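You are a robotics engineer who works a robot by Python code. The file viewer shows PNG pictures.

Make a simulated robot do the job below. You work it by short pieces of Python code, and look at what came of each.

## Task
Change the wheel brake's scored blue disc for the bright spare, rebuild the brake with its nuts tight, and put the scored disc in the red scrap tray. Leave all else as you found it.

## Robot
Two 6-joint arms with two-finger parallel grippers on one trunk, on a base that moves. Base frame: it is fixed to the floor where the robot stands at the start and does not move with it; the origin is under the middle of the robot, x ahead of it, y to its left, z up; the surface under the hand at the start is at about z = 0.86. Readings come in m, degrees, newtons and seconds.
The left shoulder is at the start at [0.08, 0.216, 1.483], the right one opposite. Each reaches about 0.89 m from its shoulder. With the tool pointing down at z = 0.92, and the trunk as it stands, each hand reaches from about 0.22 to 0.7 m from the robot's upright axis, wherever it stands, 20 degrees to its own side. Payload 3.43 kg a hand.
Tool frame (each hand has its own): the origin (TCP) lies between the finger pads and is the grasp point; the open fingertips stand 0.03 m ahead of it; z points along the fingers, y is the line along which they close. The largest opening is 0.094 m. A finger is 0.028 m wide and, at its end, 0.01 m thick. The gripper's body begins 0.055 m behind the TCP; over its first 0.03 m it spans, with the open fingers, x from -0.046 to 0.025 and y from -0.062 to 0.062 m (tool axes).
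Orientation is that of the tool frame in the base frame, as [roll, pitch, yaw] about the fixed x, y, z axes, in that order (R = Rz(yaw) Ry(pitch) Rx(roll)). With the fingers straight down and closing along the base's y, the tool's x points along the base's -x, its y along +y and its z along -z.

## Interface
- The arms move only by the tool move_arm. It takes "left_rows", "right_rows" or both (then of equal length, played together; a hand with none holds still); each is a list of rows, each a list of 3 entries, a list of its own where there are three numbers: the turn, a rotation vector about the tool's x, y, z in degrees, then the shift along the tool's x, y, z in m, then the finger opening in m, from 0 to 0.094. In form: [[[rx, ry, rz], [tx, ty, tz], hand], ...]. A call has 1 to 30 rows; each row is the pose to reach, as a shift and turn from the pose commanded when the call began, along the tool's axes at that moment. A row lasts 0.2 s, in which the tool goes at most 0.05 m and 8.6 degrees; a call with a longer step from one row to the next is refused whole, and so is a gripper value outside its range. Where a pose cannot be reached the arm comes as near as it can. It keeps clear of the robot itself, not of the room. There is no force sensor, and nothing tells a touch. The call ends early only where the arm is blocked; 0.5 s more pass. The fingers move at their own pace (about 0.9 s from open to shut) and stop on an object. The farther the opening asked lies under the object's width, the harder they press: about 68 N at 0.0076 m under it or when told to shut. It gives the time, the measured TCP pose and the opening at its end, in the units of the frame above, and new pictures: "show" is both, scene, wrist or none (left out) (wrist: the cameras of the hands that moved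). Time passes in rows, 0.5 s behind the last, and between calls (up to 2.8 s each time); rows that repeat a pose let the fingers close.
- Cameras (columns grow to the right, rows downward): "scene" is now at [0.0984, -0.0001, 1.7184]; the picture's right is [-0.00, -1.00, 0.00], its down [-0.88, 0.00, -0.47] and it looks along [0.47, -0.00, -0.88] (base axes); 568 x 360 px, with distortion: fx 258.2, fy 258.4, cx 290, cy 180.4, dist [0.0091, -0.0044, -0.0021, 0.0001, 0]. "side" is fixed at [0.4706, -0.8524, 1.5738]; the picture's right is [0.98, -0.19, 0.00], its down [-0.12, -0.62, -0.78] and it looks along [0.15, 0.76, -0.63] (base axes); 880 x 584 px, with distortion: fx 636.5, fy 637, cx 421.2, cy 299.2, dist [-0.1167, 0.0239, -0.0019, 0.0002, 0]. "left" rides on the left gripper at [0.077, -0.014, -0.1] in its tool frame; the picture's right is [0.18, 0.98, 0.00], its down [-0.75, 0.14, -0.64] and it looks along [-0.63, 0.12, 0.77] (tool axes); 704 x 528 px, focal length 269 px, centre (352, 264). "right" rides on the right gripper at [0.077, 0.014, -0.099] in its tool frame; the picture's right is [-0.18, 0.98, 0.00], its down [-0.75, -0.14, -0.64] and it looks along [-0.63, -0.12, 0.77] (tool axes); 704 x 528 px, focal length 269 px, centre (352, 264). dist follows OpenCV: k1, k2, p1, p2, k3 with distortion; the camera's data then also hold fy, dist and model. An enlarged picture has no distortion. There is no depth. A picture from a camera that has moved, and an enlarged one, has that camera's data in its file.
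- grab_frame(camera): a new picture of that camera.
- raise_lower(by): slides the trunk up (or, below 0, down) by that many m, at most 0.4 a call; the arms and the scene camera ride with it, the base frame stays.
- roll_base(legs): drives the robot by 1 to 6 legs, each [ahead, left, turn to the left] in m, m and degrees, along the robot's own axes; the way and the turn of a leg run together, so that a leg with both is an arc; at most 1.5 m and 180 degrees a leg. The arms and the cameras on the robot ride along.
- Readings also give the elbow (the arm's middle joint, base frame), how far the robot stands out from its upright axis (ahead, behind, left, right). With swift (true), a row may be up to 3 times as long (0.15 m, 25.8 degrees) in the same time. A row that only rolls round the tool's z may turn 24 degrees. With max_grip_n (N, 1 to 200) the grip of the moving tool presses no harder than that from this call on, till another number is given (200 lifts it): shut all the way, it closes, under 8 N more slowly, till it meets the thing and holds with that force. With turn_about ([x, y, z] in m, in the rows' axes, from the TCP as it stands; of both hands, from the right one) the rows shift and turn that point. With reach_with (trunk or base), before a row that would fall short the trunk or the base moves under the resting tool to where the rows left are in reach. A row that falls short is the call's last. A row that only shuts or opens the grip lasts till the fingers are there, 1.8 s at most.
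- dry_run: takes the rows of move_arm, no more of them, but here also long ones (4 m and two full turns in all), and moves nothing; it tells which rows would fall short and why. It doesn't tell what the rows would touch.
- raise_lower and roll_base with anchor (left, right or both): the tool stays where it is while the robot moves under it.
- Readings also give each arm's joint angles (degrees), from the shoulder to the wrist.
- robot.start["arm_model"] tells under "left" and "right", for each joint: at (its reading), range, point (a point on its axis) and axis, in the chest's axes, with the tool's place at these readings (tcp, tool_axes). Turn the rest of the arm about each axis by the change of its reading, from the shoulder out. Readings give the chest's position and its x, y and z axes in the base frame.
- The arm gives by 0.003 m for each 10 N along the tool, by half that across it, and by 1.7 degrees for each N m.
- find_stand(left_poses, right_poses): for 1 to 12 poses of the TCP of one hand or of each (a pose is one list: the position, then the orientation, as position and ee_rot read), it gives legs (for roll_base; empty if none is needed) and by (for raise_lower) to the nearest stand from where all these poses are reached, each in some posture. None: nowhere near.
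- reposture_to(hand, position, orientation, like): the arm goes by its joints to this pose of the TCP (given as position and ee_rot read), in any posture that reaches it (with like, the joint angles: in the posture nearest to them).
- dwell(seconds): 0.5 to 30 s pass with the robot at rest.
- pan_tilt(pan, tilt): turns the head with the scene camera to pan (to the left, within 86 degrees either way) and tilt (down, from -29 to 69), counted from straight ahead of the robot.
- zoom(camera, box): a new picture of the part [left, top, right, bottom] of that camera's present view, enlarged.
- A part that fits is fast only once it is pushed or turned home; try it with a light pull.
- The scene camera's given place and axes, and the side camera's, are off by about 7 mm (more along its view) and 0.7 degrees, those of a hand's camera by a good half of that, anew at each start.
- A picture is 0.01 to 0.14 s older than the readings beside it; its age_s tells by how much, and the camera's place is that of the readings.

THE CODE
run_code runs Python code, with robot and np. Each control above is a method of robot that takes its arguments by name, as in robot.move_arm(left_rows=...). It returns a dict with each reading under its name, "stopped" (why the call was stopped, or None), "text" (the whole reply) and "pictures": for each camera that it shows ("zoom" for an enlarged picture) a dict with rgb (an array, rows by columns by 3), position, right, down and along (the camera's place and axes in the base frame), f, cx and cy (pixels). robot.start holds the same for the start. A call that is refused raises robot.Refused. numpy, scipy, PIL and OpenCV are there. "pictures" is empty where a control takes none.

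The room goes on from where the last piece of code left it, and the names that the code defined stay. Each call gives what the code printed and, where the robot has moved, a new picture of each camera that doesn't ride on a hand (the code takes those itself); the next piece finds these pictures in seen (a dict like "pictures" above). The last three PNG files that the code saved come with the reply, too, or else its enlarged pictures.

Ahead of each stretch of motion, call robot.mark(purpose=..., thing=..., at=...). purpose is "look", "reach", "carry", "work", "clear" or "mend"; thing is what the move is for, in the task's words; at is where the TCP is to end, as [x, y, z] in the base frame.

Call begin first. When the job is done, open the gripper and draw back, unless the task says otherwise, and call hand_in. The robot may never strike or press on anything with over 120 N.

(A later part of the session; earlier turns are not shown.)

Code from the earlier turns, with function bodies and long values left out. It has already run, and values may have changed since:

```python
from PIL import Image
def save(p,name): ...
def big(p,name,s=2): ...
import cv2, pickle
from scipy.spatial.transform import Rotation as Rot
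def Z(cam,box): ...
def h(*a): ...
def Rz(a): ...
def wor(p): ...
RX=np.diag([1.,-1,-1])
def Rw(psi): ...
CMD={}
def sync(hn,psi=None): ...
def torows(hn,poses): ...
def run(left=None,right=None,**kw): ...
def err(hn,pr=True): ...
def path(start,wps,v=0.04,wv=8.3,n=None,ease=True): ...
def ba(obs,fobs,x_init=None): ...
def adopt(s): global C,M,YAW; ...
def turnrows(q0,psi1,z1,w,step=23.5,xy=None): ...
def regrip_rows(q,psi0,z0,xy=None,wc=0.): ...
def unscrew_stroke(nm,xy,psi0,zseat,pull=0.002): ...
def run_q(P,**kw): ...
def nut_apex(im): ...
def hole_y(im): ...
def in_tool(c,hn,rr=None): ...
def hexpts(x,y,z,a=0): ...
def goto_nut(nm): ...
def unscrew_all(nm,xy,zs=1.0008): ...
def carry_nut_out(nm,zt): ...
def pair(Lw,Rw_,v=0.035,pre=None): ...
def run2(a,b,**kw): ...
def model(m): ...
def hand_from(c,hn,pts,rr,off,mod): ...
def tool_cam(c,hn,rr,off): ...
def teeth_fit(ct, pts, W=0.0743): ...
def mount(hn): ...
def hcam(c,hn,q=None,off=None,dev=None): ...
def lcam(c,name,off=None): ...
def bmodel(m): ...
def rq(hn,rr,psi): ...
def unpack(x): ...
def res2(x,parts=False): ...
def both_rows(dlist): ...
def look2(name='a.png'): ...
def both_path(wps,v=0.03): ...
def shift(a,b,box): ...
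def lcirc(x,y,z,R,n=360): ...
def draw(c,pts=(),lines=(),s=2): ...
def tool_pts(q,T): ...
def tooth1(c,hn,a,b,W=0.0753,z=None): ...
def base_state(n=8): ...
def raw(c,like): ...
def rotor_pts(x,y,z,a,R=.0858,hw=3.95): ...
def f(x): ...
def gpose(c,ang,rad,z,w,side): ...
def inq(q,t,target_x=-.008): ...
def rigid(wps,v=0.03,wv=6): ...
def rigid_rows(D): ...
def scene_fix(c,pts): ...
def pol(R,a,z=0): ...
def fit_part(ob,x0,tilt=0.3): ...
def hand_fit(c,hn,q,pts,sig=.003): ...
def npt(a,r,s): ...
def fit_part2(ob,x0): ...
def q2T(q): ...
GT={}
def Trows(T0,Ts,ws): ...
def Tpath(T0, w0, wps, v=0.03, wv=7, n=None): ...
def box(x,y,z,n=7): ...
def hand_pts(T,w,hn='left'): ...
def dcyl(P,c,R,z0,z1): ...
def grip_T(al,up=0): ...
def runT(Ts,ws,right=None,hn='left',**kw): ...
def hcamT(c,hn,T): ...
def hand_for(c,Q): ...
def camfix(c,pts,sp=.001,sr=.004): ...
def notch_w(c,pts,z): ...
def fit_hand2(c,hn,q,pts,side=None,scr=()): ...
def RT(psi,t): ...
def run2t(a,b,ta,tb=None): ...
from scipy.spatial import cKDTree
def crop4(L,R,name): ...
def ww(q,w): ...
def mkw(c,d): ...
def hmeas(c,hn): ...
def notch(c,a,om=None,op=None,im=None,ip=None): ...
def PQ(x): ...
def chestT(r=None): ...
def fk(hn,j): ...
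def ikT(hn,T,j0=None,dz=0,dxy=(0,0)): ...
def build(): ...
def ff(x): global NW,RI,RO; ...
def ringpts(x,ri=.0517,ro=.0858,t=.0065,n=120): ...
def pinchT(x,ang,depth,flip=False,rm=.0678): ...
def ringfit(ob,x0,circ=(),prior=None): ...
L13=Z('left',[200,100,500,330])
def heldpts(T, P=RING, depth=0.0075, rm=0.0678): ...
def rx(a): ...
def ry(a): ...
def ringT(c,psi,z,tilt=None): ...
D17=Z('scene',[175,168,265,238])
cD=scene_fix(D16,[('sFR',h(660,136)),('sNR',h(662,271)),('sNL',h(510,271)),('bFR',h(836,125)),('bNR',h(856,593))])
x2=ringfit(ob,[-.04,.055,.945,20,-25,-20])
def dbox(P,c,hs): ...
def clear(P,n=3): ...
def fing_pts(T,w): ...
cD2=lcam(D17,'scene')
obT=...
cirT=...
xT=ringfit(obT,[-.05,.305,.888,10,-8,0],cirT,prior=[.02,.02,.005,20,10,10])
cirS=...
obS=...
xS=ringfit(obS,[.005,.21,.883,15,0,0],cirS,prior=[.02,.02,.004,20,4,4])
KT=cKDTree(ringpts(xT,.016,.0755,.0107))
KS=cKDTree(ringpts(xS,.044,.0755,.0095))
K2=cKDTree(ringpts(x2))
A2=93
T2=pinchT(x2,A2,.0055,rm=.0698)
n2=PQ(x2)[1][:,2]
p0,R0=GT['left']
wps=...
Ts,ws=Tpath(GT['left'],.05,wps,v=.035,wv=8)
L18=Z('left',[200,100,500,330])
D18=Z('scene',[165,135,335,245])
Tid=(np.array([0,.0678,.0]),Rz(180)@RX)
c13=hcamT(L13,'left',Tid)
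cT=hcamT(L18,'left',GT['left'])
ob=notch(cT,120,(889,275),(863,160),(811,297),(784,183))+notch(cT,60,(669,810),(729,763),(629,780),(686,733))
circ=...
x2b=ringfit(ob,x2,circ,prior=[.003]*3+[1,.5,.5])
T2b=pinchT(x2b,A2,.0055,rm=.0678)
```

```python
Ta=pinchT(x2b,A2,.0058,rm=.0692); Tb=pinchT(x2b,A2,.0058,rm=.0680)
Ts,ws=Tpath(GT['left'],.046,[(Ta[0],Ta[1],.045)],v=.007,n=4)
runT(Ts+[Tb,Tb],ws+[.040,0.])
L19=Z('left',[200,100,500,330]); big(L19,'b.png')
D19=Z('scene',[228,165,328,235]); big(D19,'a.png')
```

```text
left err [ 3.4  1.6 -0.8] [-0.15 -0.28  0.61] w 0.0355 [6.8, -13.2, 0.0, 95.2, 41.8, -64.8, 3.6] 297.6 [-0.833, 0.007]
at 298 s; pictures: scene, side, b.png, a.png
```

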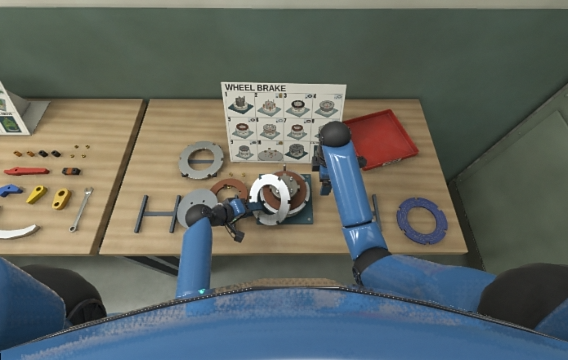

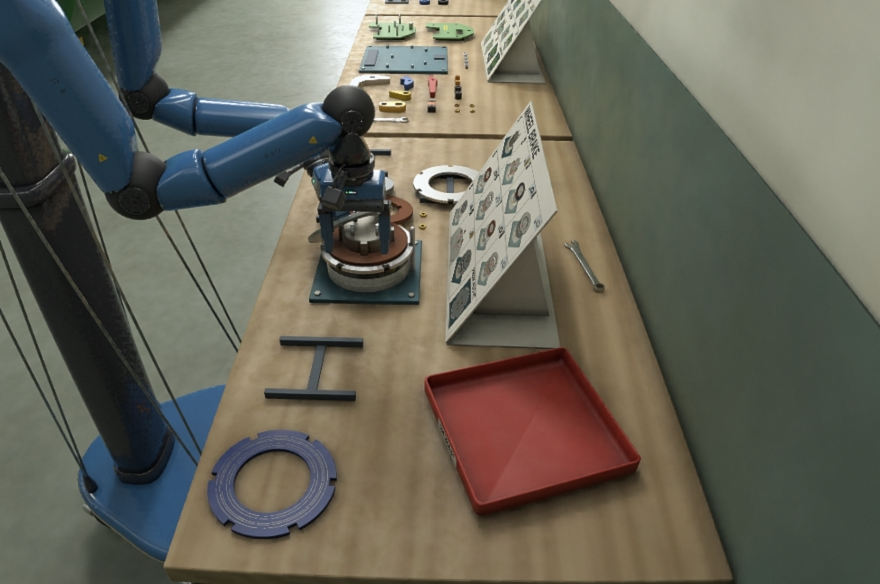

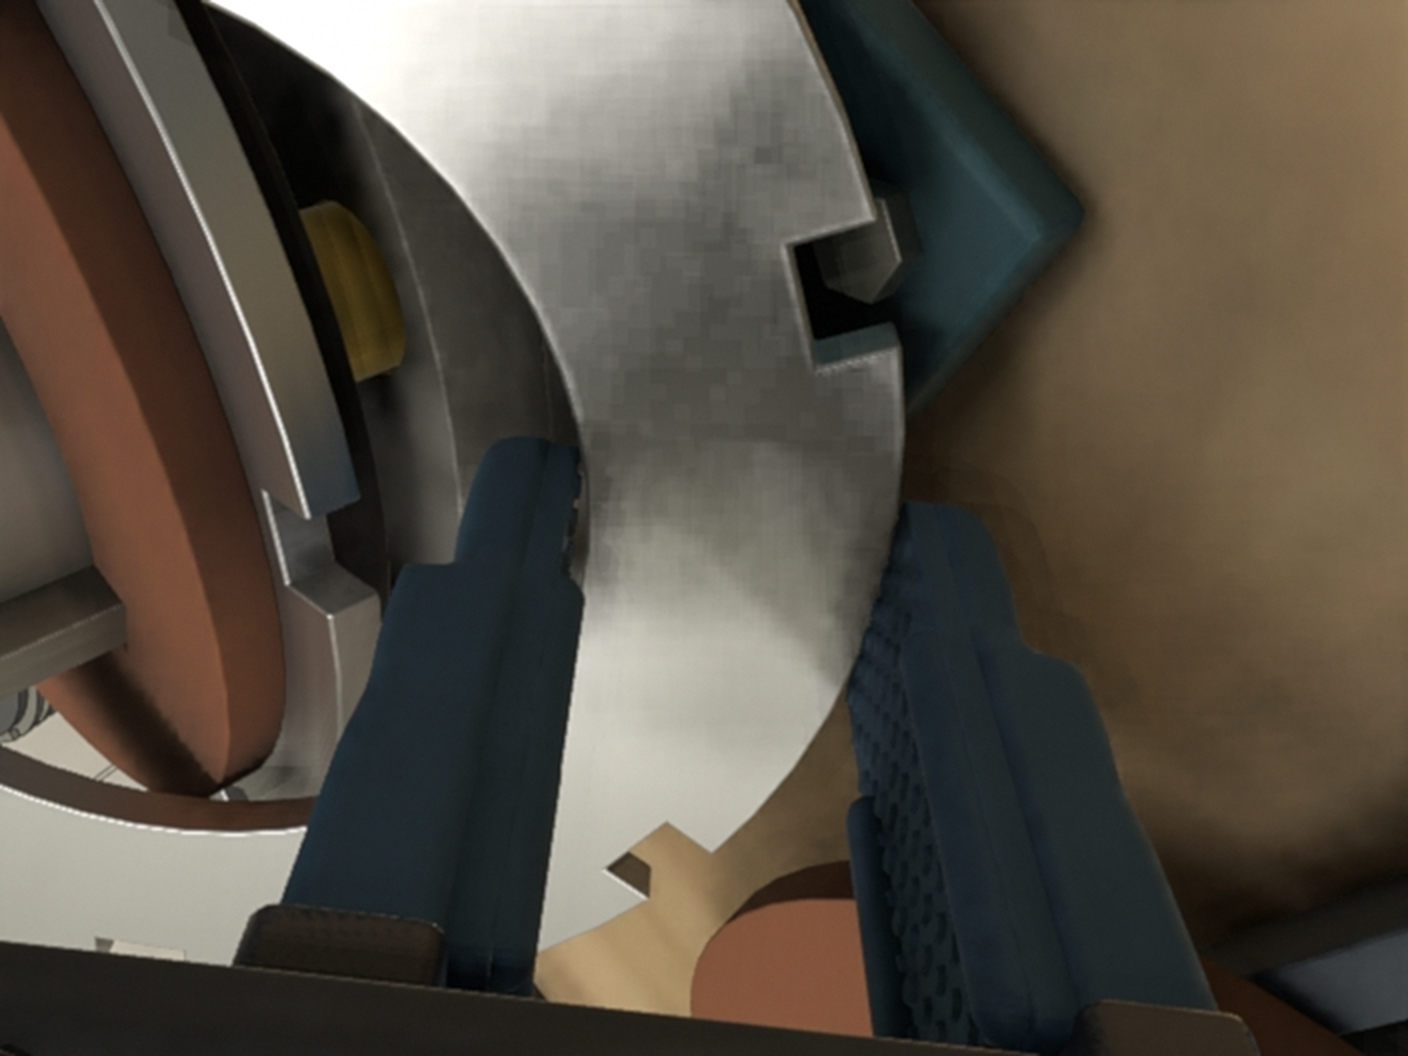

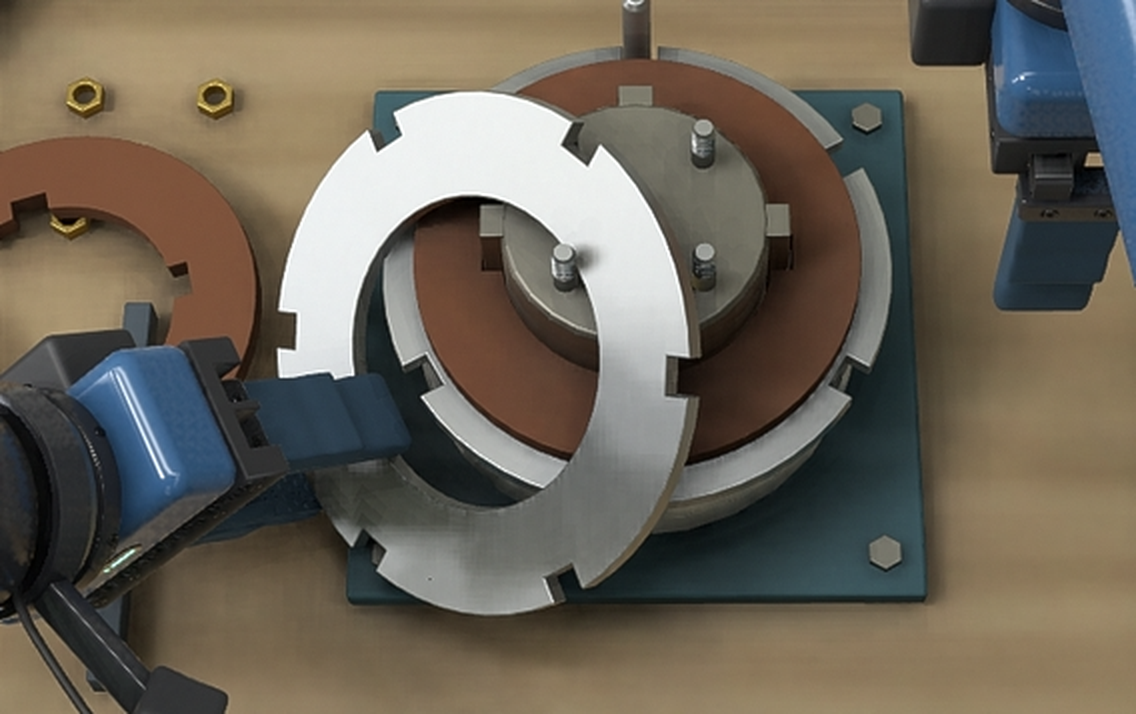

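```python
c19=hcamT(L19,'left',Tid)
ob=notch(c19,120,(902,345),(875,219),(818,372),(787,246))+notch(c19,60,(650,899),(712,853),(605,869),(667,822))
circ=[(c19,h(*u),.0517,0) for u in[(215,5),(390,120),(520,280),(588,460),(100,816),(230,832)]]+[(c19,h(*u),.0858,0) for u in[(904,430),(870,630),(800,755),(600,922),(830,100)]]
y19=ringfit(ob,[0,0,-.0242,-3,0,0],circ,prior=[.003]*3+[2,1,1])
# ring pose in the tool frame
def inTool(y):
    p,Q=PQ(y); return Tid[1].T@(p-Tid[0]),Tid[1].T@Q
HT=inTool(y19)
def partOf(T,HT): return T[0]+T[1]@HT[0],T[1]@HT[1]
def toolOf(p,Q,HT): R=Q@HT[1].T; return p-R@HT[0],R
RD=np.array([pol(r,a,-z) for a in np.linspace(0,360,240,endpoint=False) for r in np.linspace(.0517,.0858,8) for z in(0,.0065)])
pa,Qa=partOf(GT['left'],HT); print(pa,Qa[:,2],clear(pa+RD@Qa.T))
na=Qa[:,2]; ax=np.cross(na,[0,0,1]); ang=np.arcsin(np.linalg.norm(ax)); ax/=np.linalg.norm(ax)
up=np.cross(na,ax); up*=np.sign(up[2]); hook=pa+up*.0517-na*.003; print('hook',hook,np.degrees(ang))
uh=np.r_[up[:2],0]; uh/=np.linalg.norm(uh)
def sw(f,dz,du):
    Qr=Rot.from_rotvec(ax*ang*f).as_matrix(); return hook+Qr@(pa-hook)+[0,0,dz]+uh*du,Qr@Qa
pl,Ql=sw(1,0,0); yawl=np.degrees(np.arctan2(Ql[1,0],Ql[0,0])); print('level yaw',yawl)
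p5,Q5=sw(.8,.028,.018)
keys=[sw(.08,.002,.002),sw(.3,.010,.005),sw(.55,.020,.010),(p5,Rz(-4)@Q5),(np.array([-.008,.010,1.0]),Rz(1.5)),(np.array([0.0003,0.0003,.985]),Rz(0))]
Ts,ws=Tpath(GT['left'],0,[toolOf(p,Q,HT)+(0,) for p,Q in keys],v=.016,wv=5)
KRh=cKDTree(hand_pts(q2T(CMD['right']),.081,'right'))
for T in Ts:
    p,Q=partOf(T,HT); P=p+RD@Q.T; print(T[0].round(3),ikT('left',T),clear(P,2),clear(hand_pts(T,.036),1),round(KRh.query(P)[0].min()*1000))
```

```text
mm [ -1.4  -0.2 -25.6] deg [-4.67 -0.09  0.01] res [-1.8  0.4  0.6  1.4 -0.  -2.6  1.9 -0.2  0.1 -0.5 -0.1  0.2  0.8 -0.1  0.5  0.1 -0.5  1.   0.2  1.1  0.2 -0.   1.8  2.2 -0.3 -1.3 -1.8 -0.5 -0.1 -0.5 -0.8
 -0.1  0. ]
[-0.0407  0.054   0.9373] [-0.3874  0.5642  0.7292] [('stud2', -2.5), ('spare', -0.6), ('riby', -0.4)]
hook [-0.0182  0.0212  0.9705] 43.1842652161949
level yaw 17.622892033174963
[-0.066  0.118  0.917] [  5.7 -13.1   0.   97.3  38.3 -67.    6.8] [('stud2', -1.0), ('stud0', 0.4)] [('spare', 9.3)] 91
[-0.067  0.12   0.929] [  3.7 -12.9   0.  101.4  32.1 -71.1  12.9] [('stud0', -0.1), ('stud2', 0.9)] [('spare', 10.2)] 89
[-0.068  0.122  0.943] [  1.5 -12.3   0.  105.1  26.5 -76.   18.3] [('stud0', 2.0), ('stud2', 2.4)] [('spare', 14.8)] 87
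[-0.068  0.122  0.957] [ -0.9 -11.1   0.  108.   21.5 -81.4  23.1] [('stud0', 3.2), ('stud2', 6.9)] [('spare', 22.5)] 84
[-0.068  0.122  0.971] [ -3.4  -9.4   0.  110.3  16.9 -87.3  27.2] [('stud0', 5.6), ('stud3', 10.1)] [('spare', 32.4)] 82
[-0.067  0.121  0.986] [ -5.9  -7.4   0.  111.9  12.8 -93.3  30.1] [('stud0', 8.4), ('stud3', 11.9)] [('S1', 40.4)] 80
[-0.064  0.119  0.999] [ -8.   -4.5   0.  112.2   9.5 -99.4  31. ] [('stud0', 10.8), ('stud3', 13.9)] [('S1', 48.0)] 77
[-0.058  0.116  1.01 ] [ -10.2   -1.6    0.   111.6    6.5 -104.4   30.4] [('stud0', 12.3), ('stud3', 14.6)] [('S1', 53.8)] 74
[-0.048  0.109  1.016] [ -12.5    1.5    0.   109.6    3.8 -107.3   28.7] [('stud0', 11.8), ('stud3', 13.1)] [('riby', 47.7)] 66
[-0.037  0.099  1.021] [ -14.5    4.6    0.   106.9    2.  -109.2   27. ] [('stud0', 11.7), ('stud3', 12.0)] [('riby', 40.8)] 57
[-0.026  0.089  1.024] [ -16.2    7.4    0.   104.     0.6 -110.4   25.3] [('stud1', 12.1), ('stud3', 12.2)] [('stud2', 36.0)] 49
[-0.015  0.079  1.026] [ -17.4   10.1    0.   100.8   -0.1 -110.9   24. ] [('stud1', 11.5), ('stud3', 16.0)] [('stud2', 26.7)] 40
[-0.007  0.071  1.017] [ -18.1   11.5    0.    97.4   -0.1 -109.    23.3] [('stud1', 12.2), ('stud3', 15.1)] [('stud2', 16.5)] 35
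[-0.004  0.068  1.011] [ -18.3   11.8    0.    95.8   -0.1 -107.6   23.2] [('stud3', 15.3), ('pin', 15.5)] [('stud2', 14.0)] 35
at 298 s; pictures: none, as the robot has not moved
```

```python
keys=[sw(.08,.004,.002),sw(.3,.014,.005),sw(.55,.022,.010),(p5,Rz(-4)@Q5),(np.array([-.008,.010,1.0]),Rz(1.5)),(np.array([0.0003,0.0003,.99]),Rz(0)),(np.array([0.0003,0.0003,.977]),Rz(0))]
Ts,ws=Tpath(GT['left'],0,[toolOf(p,Q,HT)+(0,) for p,Q in keys],v=.016,wv=5)
robot.mark(purpose='mend',thing='hooked rotor: lift it off the stud and centre it over the hub',at=wor(Ts[-1][0]).ravel().tolist())
runT(Ts[:3],ws[:3])
L20=Z('left',[200,100,500,330]); save(L20,'b.png')
def edges(c):
    "notch corners region shift against L19"
    return shift(L19,c,[290,400,375,460])
g=cv2.cvtColor(L20['rgb'],cv2.COLOR_RGB2GRAY)
D20=Z('scene',[228,165,328,235]); save(D20,'a.png')
im=Image.new('RGB',(1408,528)); im.paste(Image.fromarray(L19['rgb']),(0,0)); im.paste(Image.fromarray(L20['rgb']),(704,0)); im.save('b.png')
print(edges(L20),shift(L19,L20,[385,100,455,195]))
```

```text
left err [-0.   1.5 -2. ] [1.19 0.48 0.18] w 0.0355 [1.1, -12.4, 0.0, 105.9, 25.4, -76.5, 19.1] 298.8 [-0.833, 0.007]
[-0.59  2.69  0.97] [ 0.5  -2.38  0.85]
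at 299 s; pictures: scene, side, a.png, b.png
```

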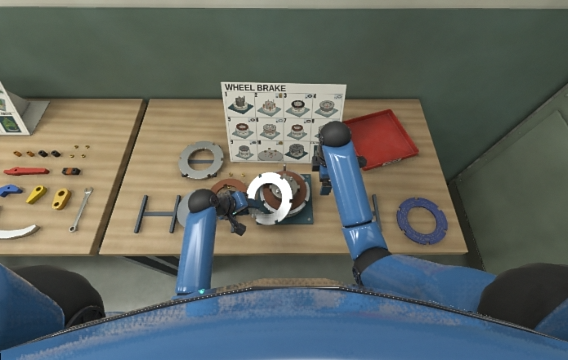

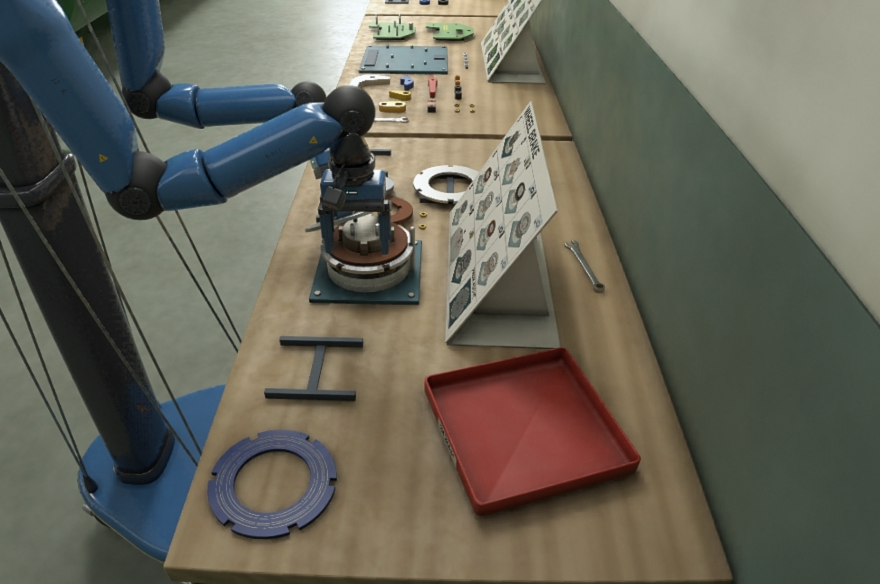

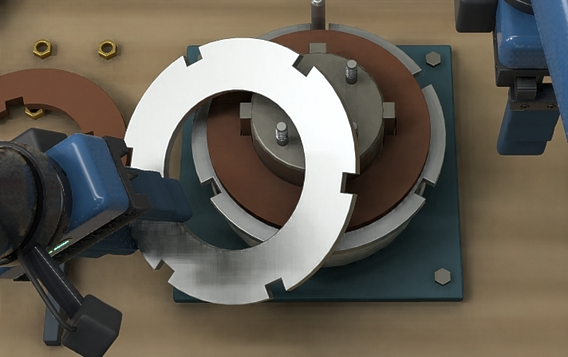

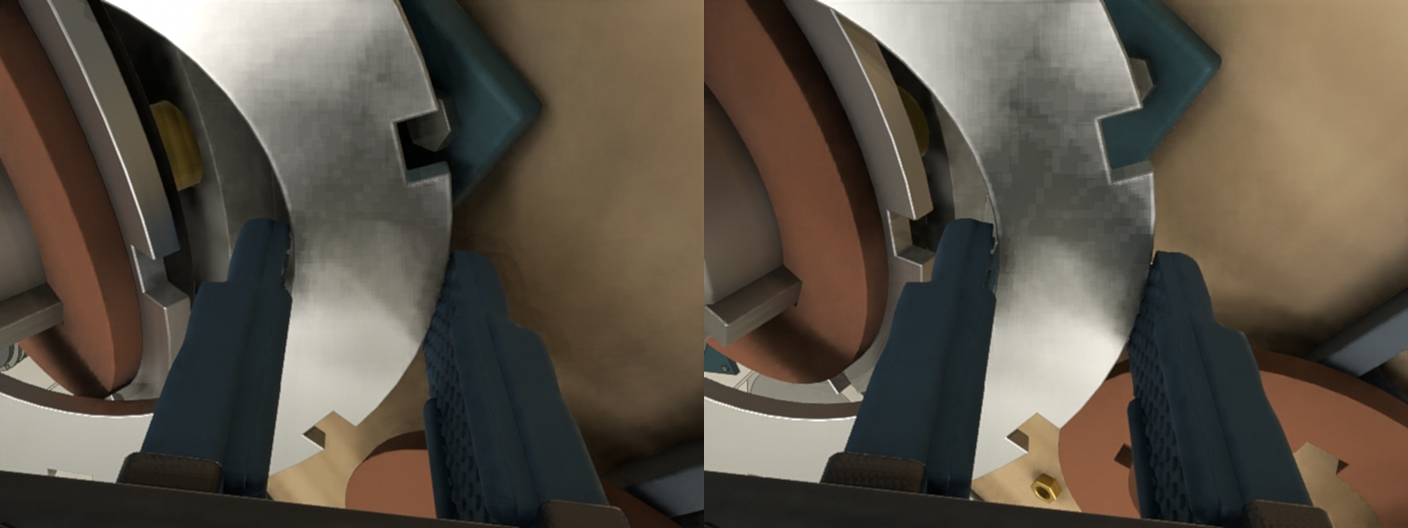

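```python
L21=Z('left',[200,100,500,330]); big(L21,'b.png')
print(shift(L20,L21,[290,400,375,460]),shift(L20,L21,[385,100,455,195]))
D21=Z('scene',[238,165,328,230]); big(D21,'a.png')
```

```text
[ 0. -0.  1.] [ 0. -0.  1.]
at 299 s; pictures: b.png, a.png
```

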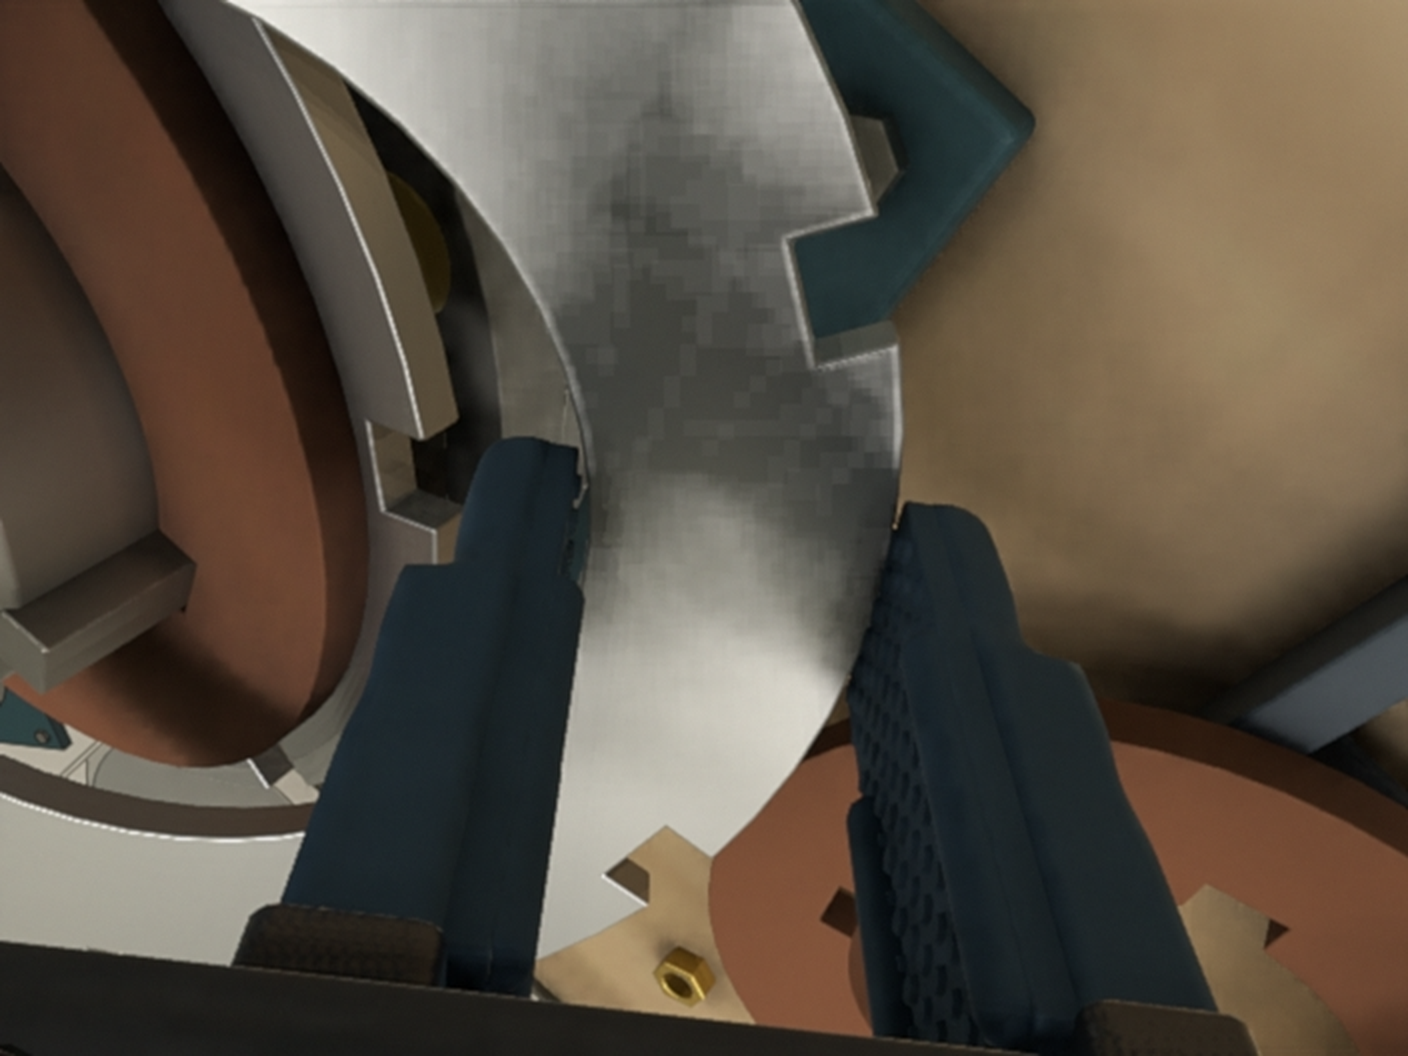

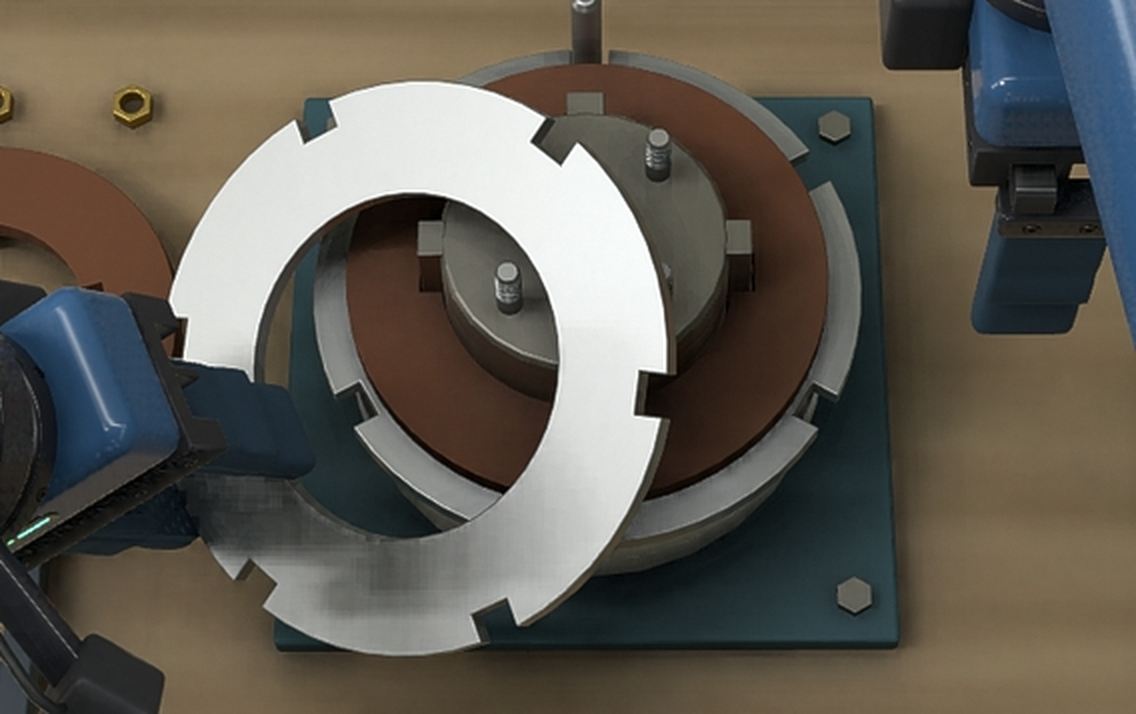

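```python
cD=scene_fix(D21,[('sFR',h(658,137)),('sNL',h(507,271)),('bFR',h(834,126)),('bNR',h(854,595))])
ob=notch(cD,0,(330,99),(297,119),(337,126),(305,142))+notch(cD,120,(233,579),(263,606),(247,561),(276,585))+notch(cD,180,(480,645),(520,624),(472,614),(507,598))+notch(cD,240,(662,419),(668,373),(636,414),(639,371))+notch(cD,300,(578,142),(546,117),(562,166),(532,142))+notch(cD,60,(174,317),None,(187,319))
xs=ringfit(ob,[-.04,.055,.96,20,-22,-15])
pp,Qp=partOf(GT['left'],HT); ps,Qs=PQ(xs); print('pred',pp,'dev mm',((ps-pp)*1000).round(1),np.degrees(Rot.from_matrix(Qs@Qp.T).as_rotvec()).round(2))
print(clear(ps+RD@Qs.T))
c21=hcamT(L21,'left',Tid)
ob=notch(c21,120,(899,345),(877,215),(817,369),(786,239))+notch(c21,60,(648,906),(712,857),(602,874),(666,825))
circ=[(c21,h(*u),.0517,0) for u in[(235,5),(400,125),(530,285),(592,460),(100,826),(230,841)]]+[(c21,h(*u),.0858,0) for u in[(902,430),(868,630),(800,757),(600,930),(833,100)]]
y21=ringfit(ob,y19,circ,prior=[.003]*3+[2,2,2])
```

```text
scene shift [-0.1 -0.4 -0.1] [ 0.2  0.6 -0.4  1.3  0.5 -1.4 -0.1 -0.8 -0.1 -0.2 -0.1]
mm [-42.1  54.3 959.8] deg [ 17.94 -24.35 -18.31] res [-0.3  1.1 -0.4  0.   0.6 -0.2 -0.1  0.7  0.4  0.9 -0.7  0.3  0.9 -1.2  0.4 -0.4  0.5 -1.4 -1.5  0.9 -0.3  0.5  0.2  0.3 -0.1 -0.7 -0.4  0.4 -0.4  0.2  0.8
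 -0.1  0.  -0.2  0.8  0.4  0.1 -0.5 -0.1 -0.4 -4.3 -0.5  0.6 -0.2]
pred [-0.0416  0.0553  0.9588] dev mm [-0.5 -1.   1.1] [ 1.53 -0.26  0.62]
[('stud0', 4.8), ('stud2', 5.1), ('stud3', 9.4)]
mm [ -1.8  -0.2 -24.9] deg [-4.92 -0.74 -1.56] res [-0.3 -1.7 -0.2  1.2  0.8 -3.1  3.   1.1  0.2 -0.9 -0.7  0.5  1.3  0.4  0.4  0.7  0.4 -0.5  1.4  2.5  0.2  0.6  0.9  1.5  0.1 -0.5 -1.8 -0.1  0.   0.2 -0.1
 -0.3 -0.8]
at 299 s; pictures: none, as the robot has not moved
```

```python
def effHT(p,Q,T=None):
    T=T or GT['left']; return T[1].T@(p-T[0]),T[1].T@Q
HT=effHT(ps,Qs)
keys=[sw(.55,.024,.010),(p5+[0,0,.002],Rz(-4)@Q5),(np.array([-.008,.010,1.0]),Rz(1.5)),(np.array([0.0003,0.0003,.99]),Rz(0)),(np.array([0.0003,0.0003,.977]),Rz(0))]
Ts,ws=Tpath(GT['left'],0,[toolOf(p,Q,HT)+(0,) for p,Q in keys],v=.016,wv=5)
for T in Ts:
    p,Q=partOf(T,HT); P=p+RD@Q.T; print(T[0].round(3),ikT('left',T),clear(P,2),clear(hand_pts(T,.036),1))
runT(Ts,ws)
L22=Z('left',[200,100,500,330]); print(shift(L21,L22,[290,400,375,460]),shift(L21,L22,[385,100,455,195]))
D22=Z('scene',[243,160,328,222]); big(D22,'a.png')
R22=Z('right',[200,170,500,345]); big(R22,'b.png')
S22=Z('side',[310,195,430,280]); big(S22,'c.png')
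```

```text
[-0.068  0.122  0.954] [  0.7 -11.8   0.  107.3  24.4 -79.5  20.7] [('stud0', 6.3), ('stud2', 7.6)] [('spare', 21.0)]
[-0.068  0.123  0.968] [ -1.4 -10.    0.  109.7  20.1 -85.7  24.9] [('stud0', 8.7), ('stud2', 11.0)] [('spare', 31.1)]
[-0.067  0.123  0.982] [ -3.7  -8.    0.  111.4  16.1 -91.8  28. ] [('stud0', 11.2), ('stud2', 14.5)] [('S1', 39.4)]
[-0.064  0.122  0.995] [ -5.9  -5.4   0.  112.1  12.6 -97.8  29.7] [('stud0', 13.2), ('stud3', 16.5)] [('S1', 46.7)]
[-0.06   0.119  1.006] [  -8.1   -2.5    0.   111.8    9.4 -103.2   29.9] [('stud0', 14.3), ('stud3', 17.0)] [('S1', 52.8)]
[-0.051  0.113  1.013] [ -10.5    0.6    0.   110.1    6.4 -106.8   28.6] [('stud0', 13.3), ('stud3', 14.9)] [('riby', 50.6)]
[-0.04   0.104  1.018] [ -12.7    3.7    0.   107.5    4.3 -109.    27. ] [('stud0', 12.2), ('stud3', 12.9)] [('riby', 42.7)]
[-0.029  0.094  1.021] [ -14.5    6.7    0.   104.6    2.7 -110.3   25.4] [('stud3', 12.0), ('stud1', 12.6)] [('riby', 36.6)]
[-0.018  0.084  1.023] [ -16.     9.4    0.   101.5    1.8 -110.9   23.9] [('stud1', 11.6), ('stud3', 14.5)] [('stud2', 30.2)]
[-0.007  0.074  1.021] [ -16.9   11.5    0.    98.2    1.6 -110.1   23. ] [('stud1', 13.2), ('stud3', 16.8)] [('stud2', 20.3)]
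[-0.003  0.07   1.008] [ -17.3   11.9    0.    95.3    1.6 -107.6   22.7] [('pin', 15.1), ('stud3', 15.3)] [('stud2', 15.2)]
[-0.003  0.07   1.   ] [ -17.3   11.7    0.    94.2    1.6 -106.3   22.6] [('pin', 7.5), ('ribx', 10.5)] [('riby', 10.7)]
left err [ 1.2  1.5 -0.1] [-0.03 -0.07  0.5 ] w 0.0356 [-17.1, 11.6, 0.0, 94.2, 1.6, -106.1, 22.9] 301.7 [-0.833, 0.007]
[ 0.19 -1.13  0.54] [ 1.51 -1.13  0.64]
at 302 s; pictures: scene, side, a.png, b.png, c.png
```

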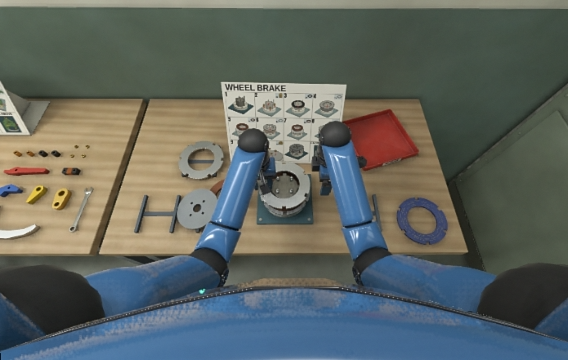

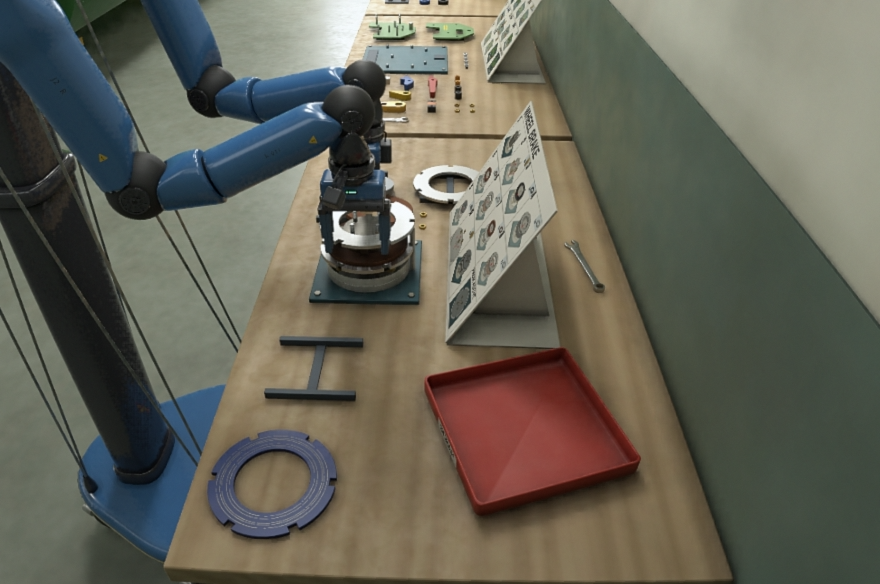

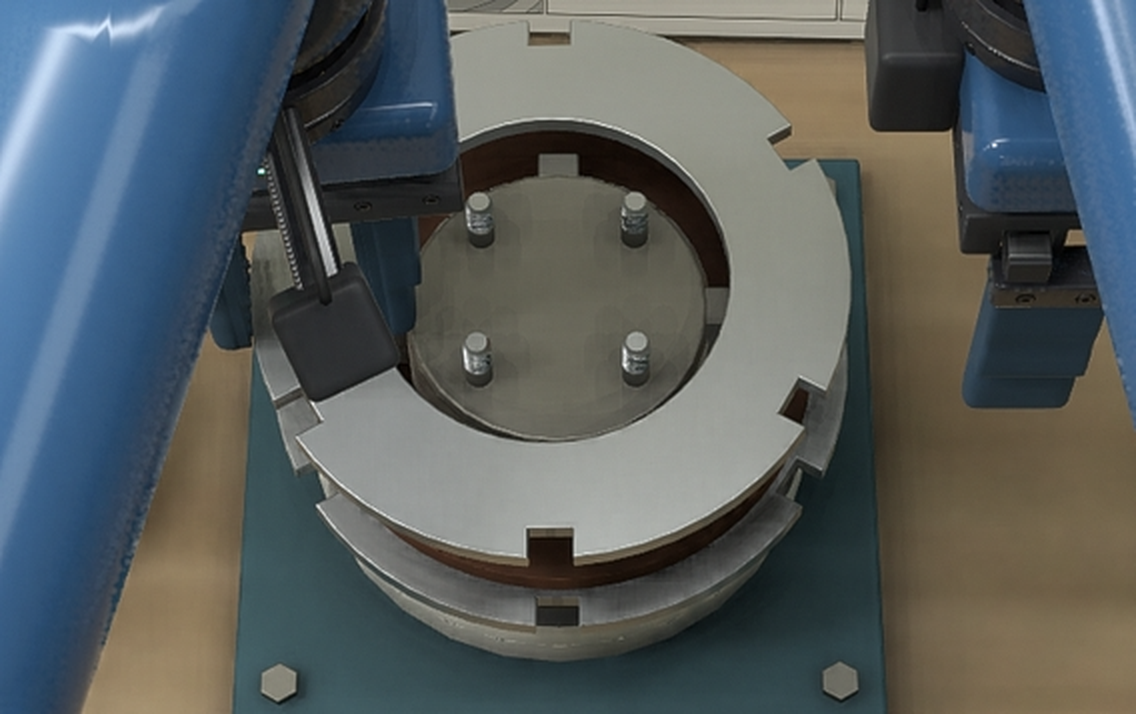

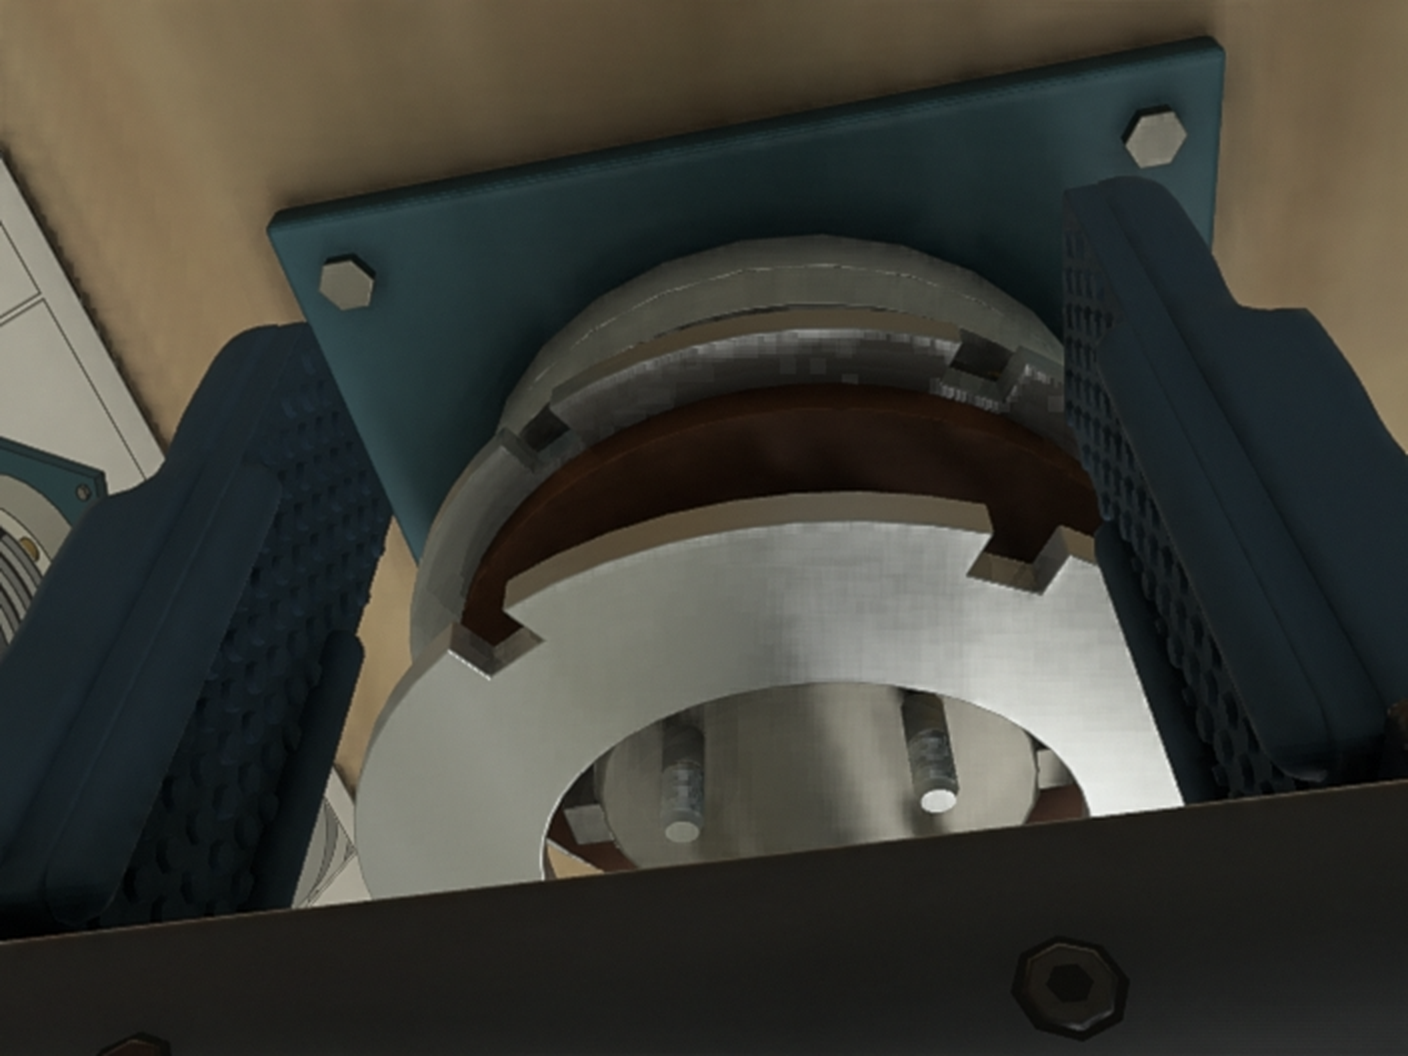

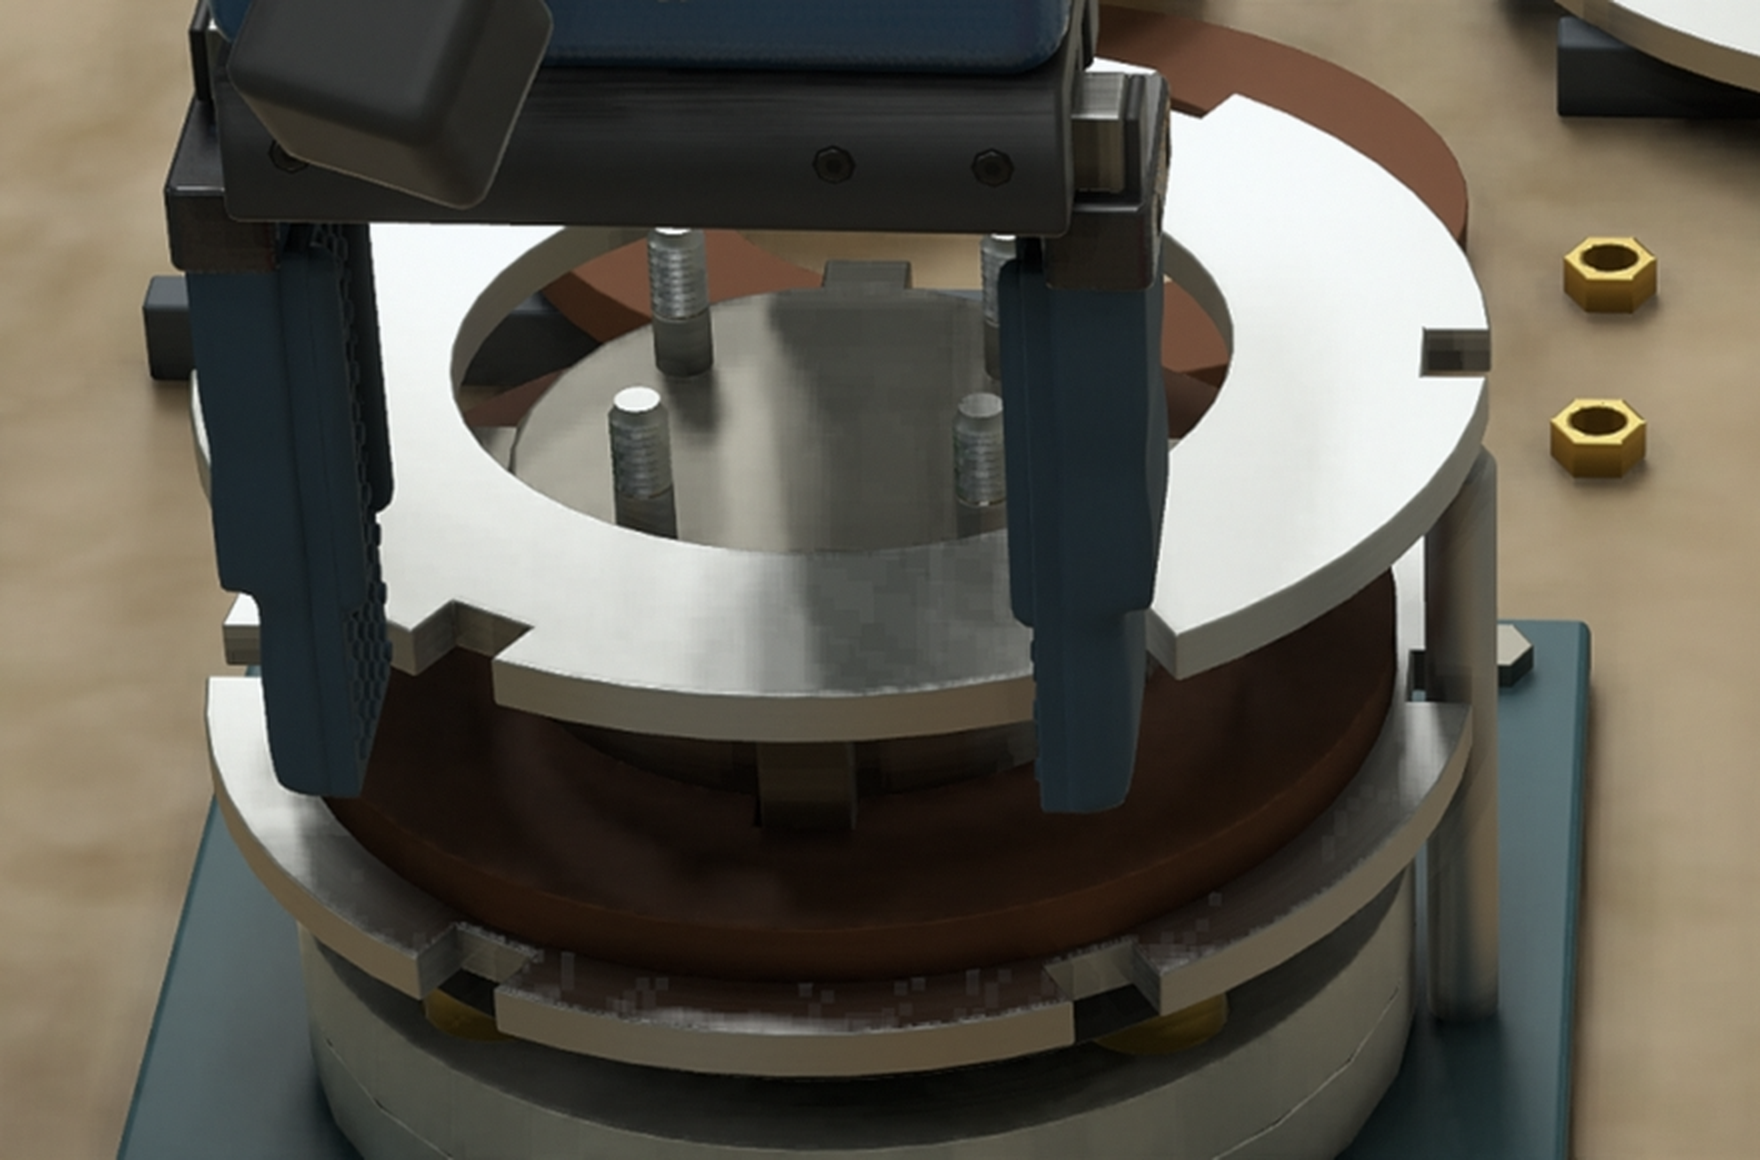

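```python
cD=scene_fix(D22,[('sFL',h(479,202)),('sFR',h(635,202)),('sNL',h(477,342)),('sNR',h(636,341)),('bNL',h(279,682)),('bNR',h(840,680))])
cR=camfix(hcam(R22,'right',CMD['right']),[('bFR',h(346,284)),('bNR',h(1155,138)),('sFR',h(682,830)),('sNR',h(938,800))])
cS=camfix(lcam(S22,'side'),[('sNR',h(637,399)),('sFR',h(980,404))],sp=.0005,sr=.0005)
ob=notch(cD,0,(571,21),(527,21),(570,32),(528,33))+notch(cD,300,(816,159),(791,128),(790,170),(768,139))+notch(cD,240,(805,427),(827,390),(778,412),(799,376))+notch(cD,180,(527,559),(575,558),(527,529),(574,528))+notch(cD,120,(273,403),(296,438),None,(322,422))
ob+=notch(cR,300,(503,610),(448,650),(544,639),(491,677))+notch(cR,240,(1069,556),(992,533),(1042,595),(968,575))
ob+=notch(cS,240,(412,632),(493,660),(453,601),(534,626))+notch(cS,300,None,(1176,636))+notch(cS,0,(1489,376),(1488,329),(1421,375),(1422,328))+notch(cS,60,(1235,93))
xs=ringfit(ob,[0,0,.977,0,0,0])
# the seated spare as a check on the hub's axis
ob1=notch(cS,240,(417,961),(495,988),(455,925),(536,948))+notch(cS,300,(1073,1002),(1162,976),(1045,966),(1133,939))+notch(cS,0,(1470,704),None,(1406,703))+notch(cD,180,(536,625),(580,625),(536,597),(580,597))+notch(cD,240,(802,509),(823,473))+notch(cD,120,(297,472),(317,507))
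x1=ringfit(ob1,[0,0,.9255,0,0,0],prior=[1,1,.0003,5,.1,.1])
```

```text
scene shift [-0.4 -0.   0.4] [ 0.1 -0.5  0.1 -0.8 -0.8  0.3  0.3  1.2  0.2 -0.4  0.2  0.1 -0.2 -0.   0.3]
cam shift [-0.4 -0.2 -0.3] [-0.03  0.13 -0.13] [-0.4 -0.   0.6  0.6  0.   0.2 -0.1 -0.7]
cam shift [ 0. -0. -0.] [-0.  0. -0.] [-0.3 -0.5  0.3  0.5]
mm [  2.2   2.1 975. ] deg [ 0.19 -1.45 -0.82] res [ 0.3 -0.3  1.4  0.1  0.9  6.2  0.9  6.1 -1.  -0.8  0.1 -1.4 -0.1  0.2 -0.5 -0.4 -0.7 -0.3 -1.3  0.3 -0.4  0.6 -0.4  0.7  0.1 -1.4 -1.  -1.2  0.2 -0.7 -0.5
 -0.5  1.9 -1.7  0.8 -1.6  1.  -0.7  1.2  0.6  1.5 -0.3  0.4  0.2 -0.2 -0.4 -1.3 -1.1 -0.2  0.6 -1.4 -1.2 -1.  -0.4  1.1 -0.5  0.3 -1.1  0.6 -0.1 -0.3  0.7
 -1.8 -0.9 -3.3 -0.1 -1.3 -0.5 -0.9  0.3  0.3 -0.1 -1.1  0.5]
mm [ -0.1  -0.  926. ] deg [-0.25 -0.09  0.03] res [ 1.9 -1.2  1.4  0.3  2.5  1.1  0.5  4.4 -0.7 -0.4 -1.6 -0.6 -0.6  0.9 -1.2  1.3 -2.5 -0.2 -1.3 -0.4 -0.1 -0.1 -0.3 -0.1  0.1  0.2 -0.2  0.1 -1.1 -2.1 -1.6
 -1.2  0.4 -0.7  0.2 -1.1 -0.  -0.   1.6 -0.  -0.9  0.3]
at 302 s; pictures: none, as the robot has not moved
```

```python
HT=effHT(*PQ(xs))
T1=toolOf(np.array([.0002,.0002,.972]),Rz(0),HT); T1b=toolOf(np.array([.0002,.0002,.9682]),Rz(0),HT)
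robot.mark(purpose='mend',thing='middle rotor: onto the hub',at=wor(T1b[0]).ravel().tolist())
Ts,ws=Tpath(GT['left'],0,[T1+(0,),T1b+(0,)],v=.004,n=5)
rr=path(CMD['right'],[[0,-.105,.995,270,.081],[0,-.098,.986,270,.081]],n=5)
runT(Ts,ws,right=rr); err('right')
D23=Z('scene',[243,160,328,222]); big(D23,'a.png')
R23=Z('right',[224,150,464,330]); big(R23,'b.png')
S23=Z('side',[310,195,430,280]); big(S23,'c.png')
```

```text
left err [ 1.2  1.2 -1.7] [-0.14 -0.18  0.06] w 0.0356 [-18.0, 12.1, 0.0, 92.6, 0.5, -106.1, 22.9] 303.2 [-0.833, 0.007]
right cmd [  0.     -0.098   0.986 270.      0.081] err mm [-0.2 -1.7 -0.4] rot [-0.1   0.1  -0.21] w 0.0803 j7 -72.0 t 303.2
at 303 s; pictures: scene, side, a.png, b.png, c.png
```

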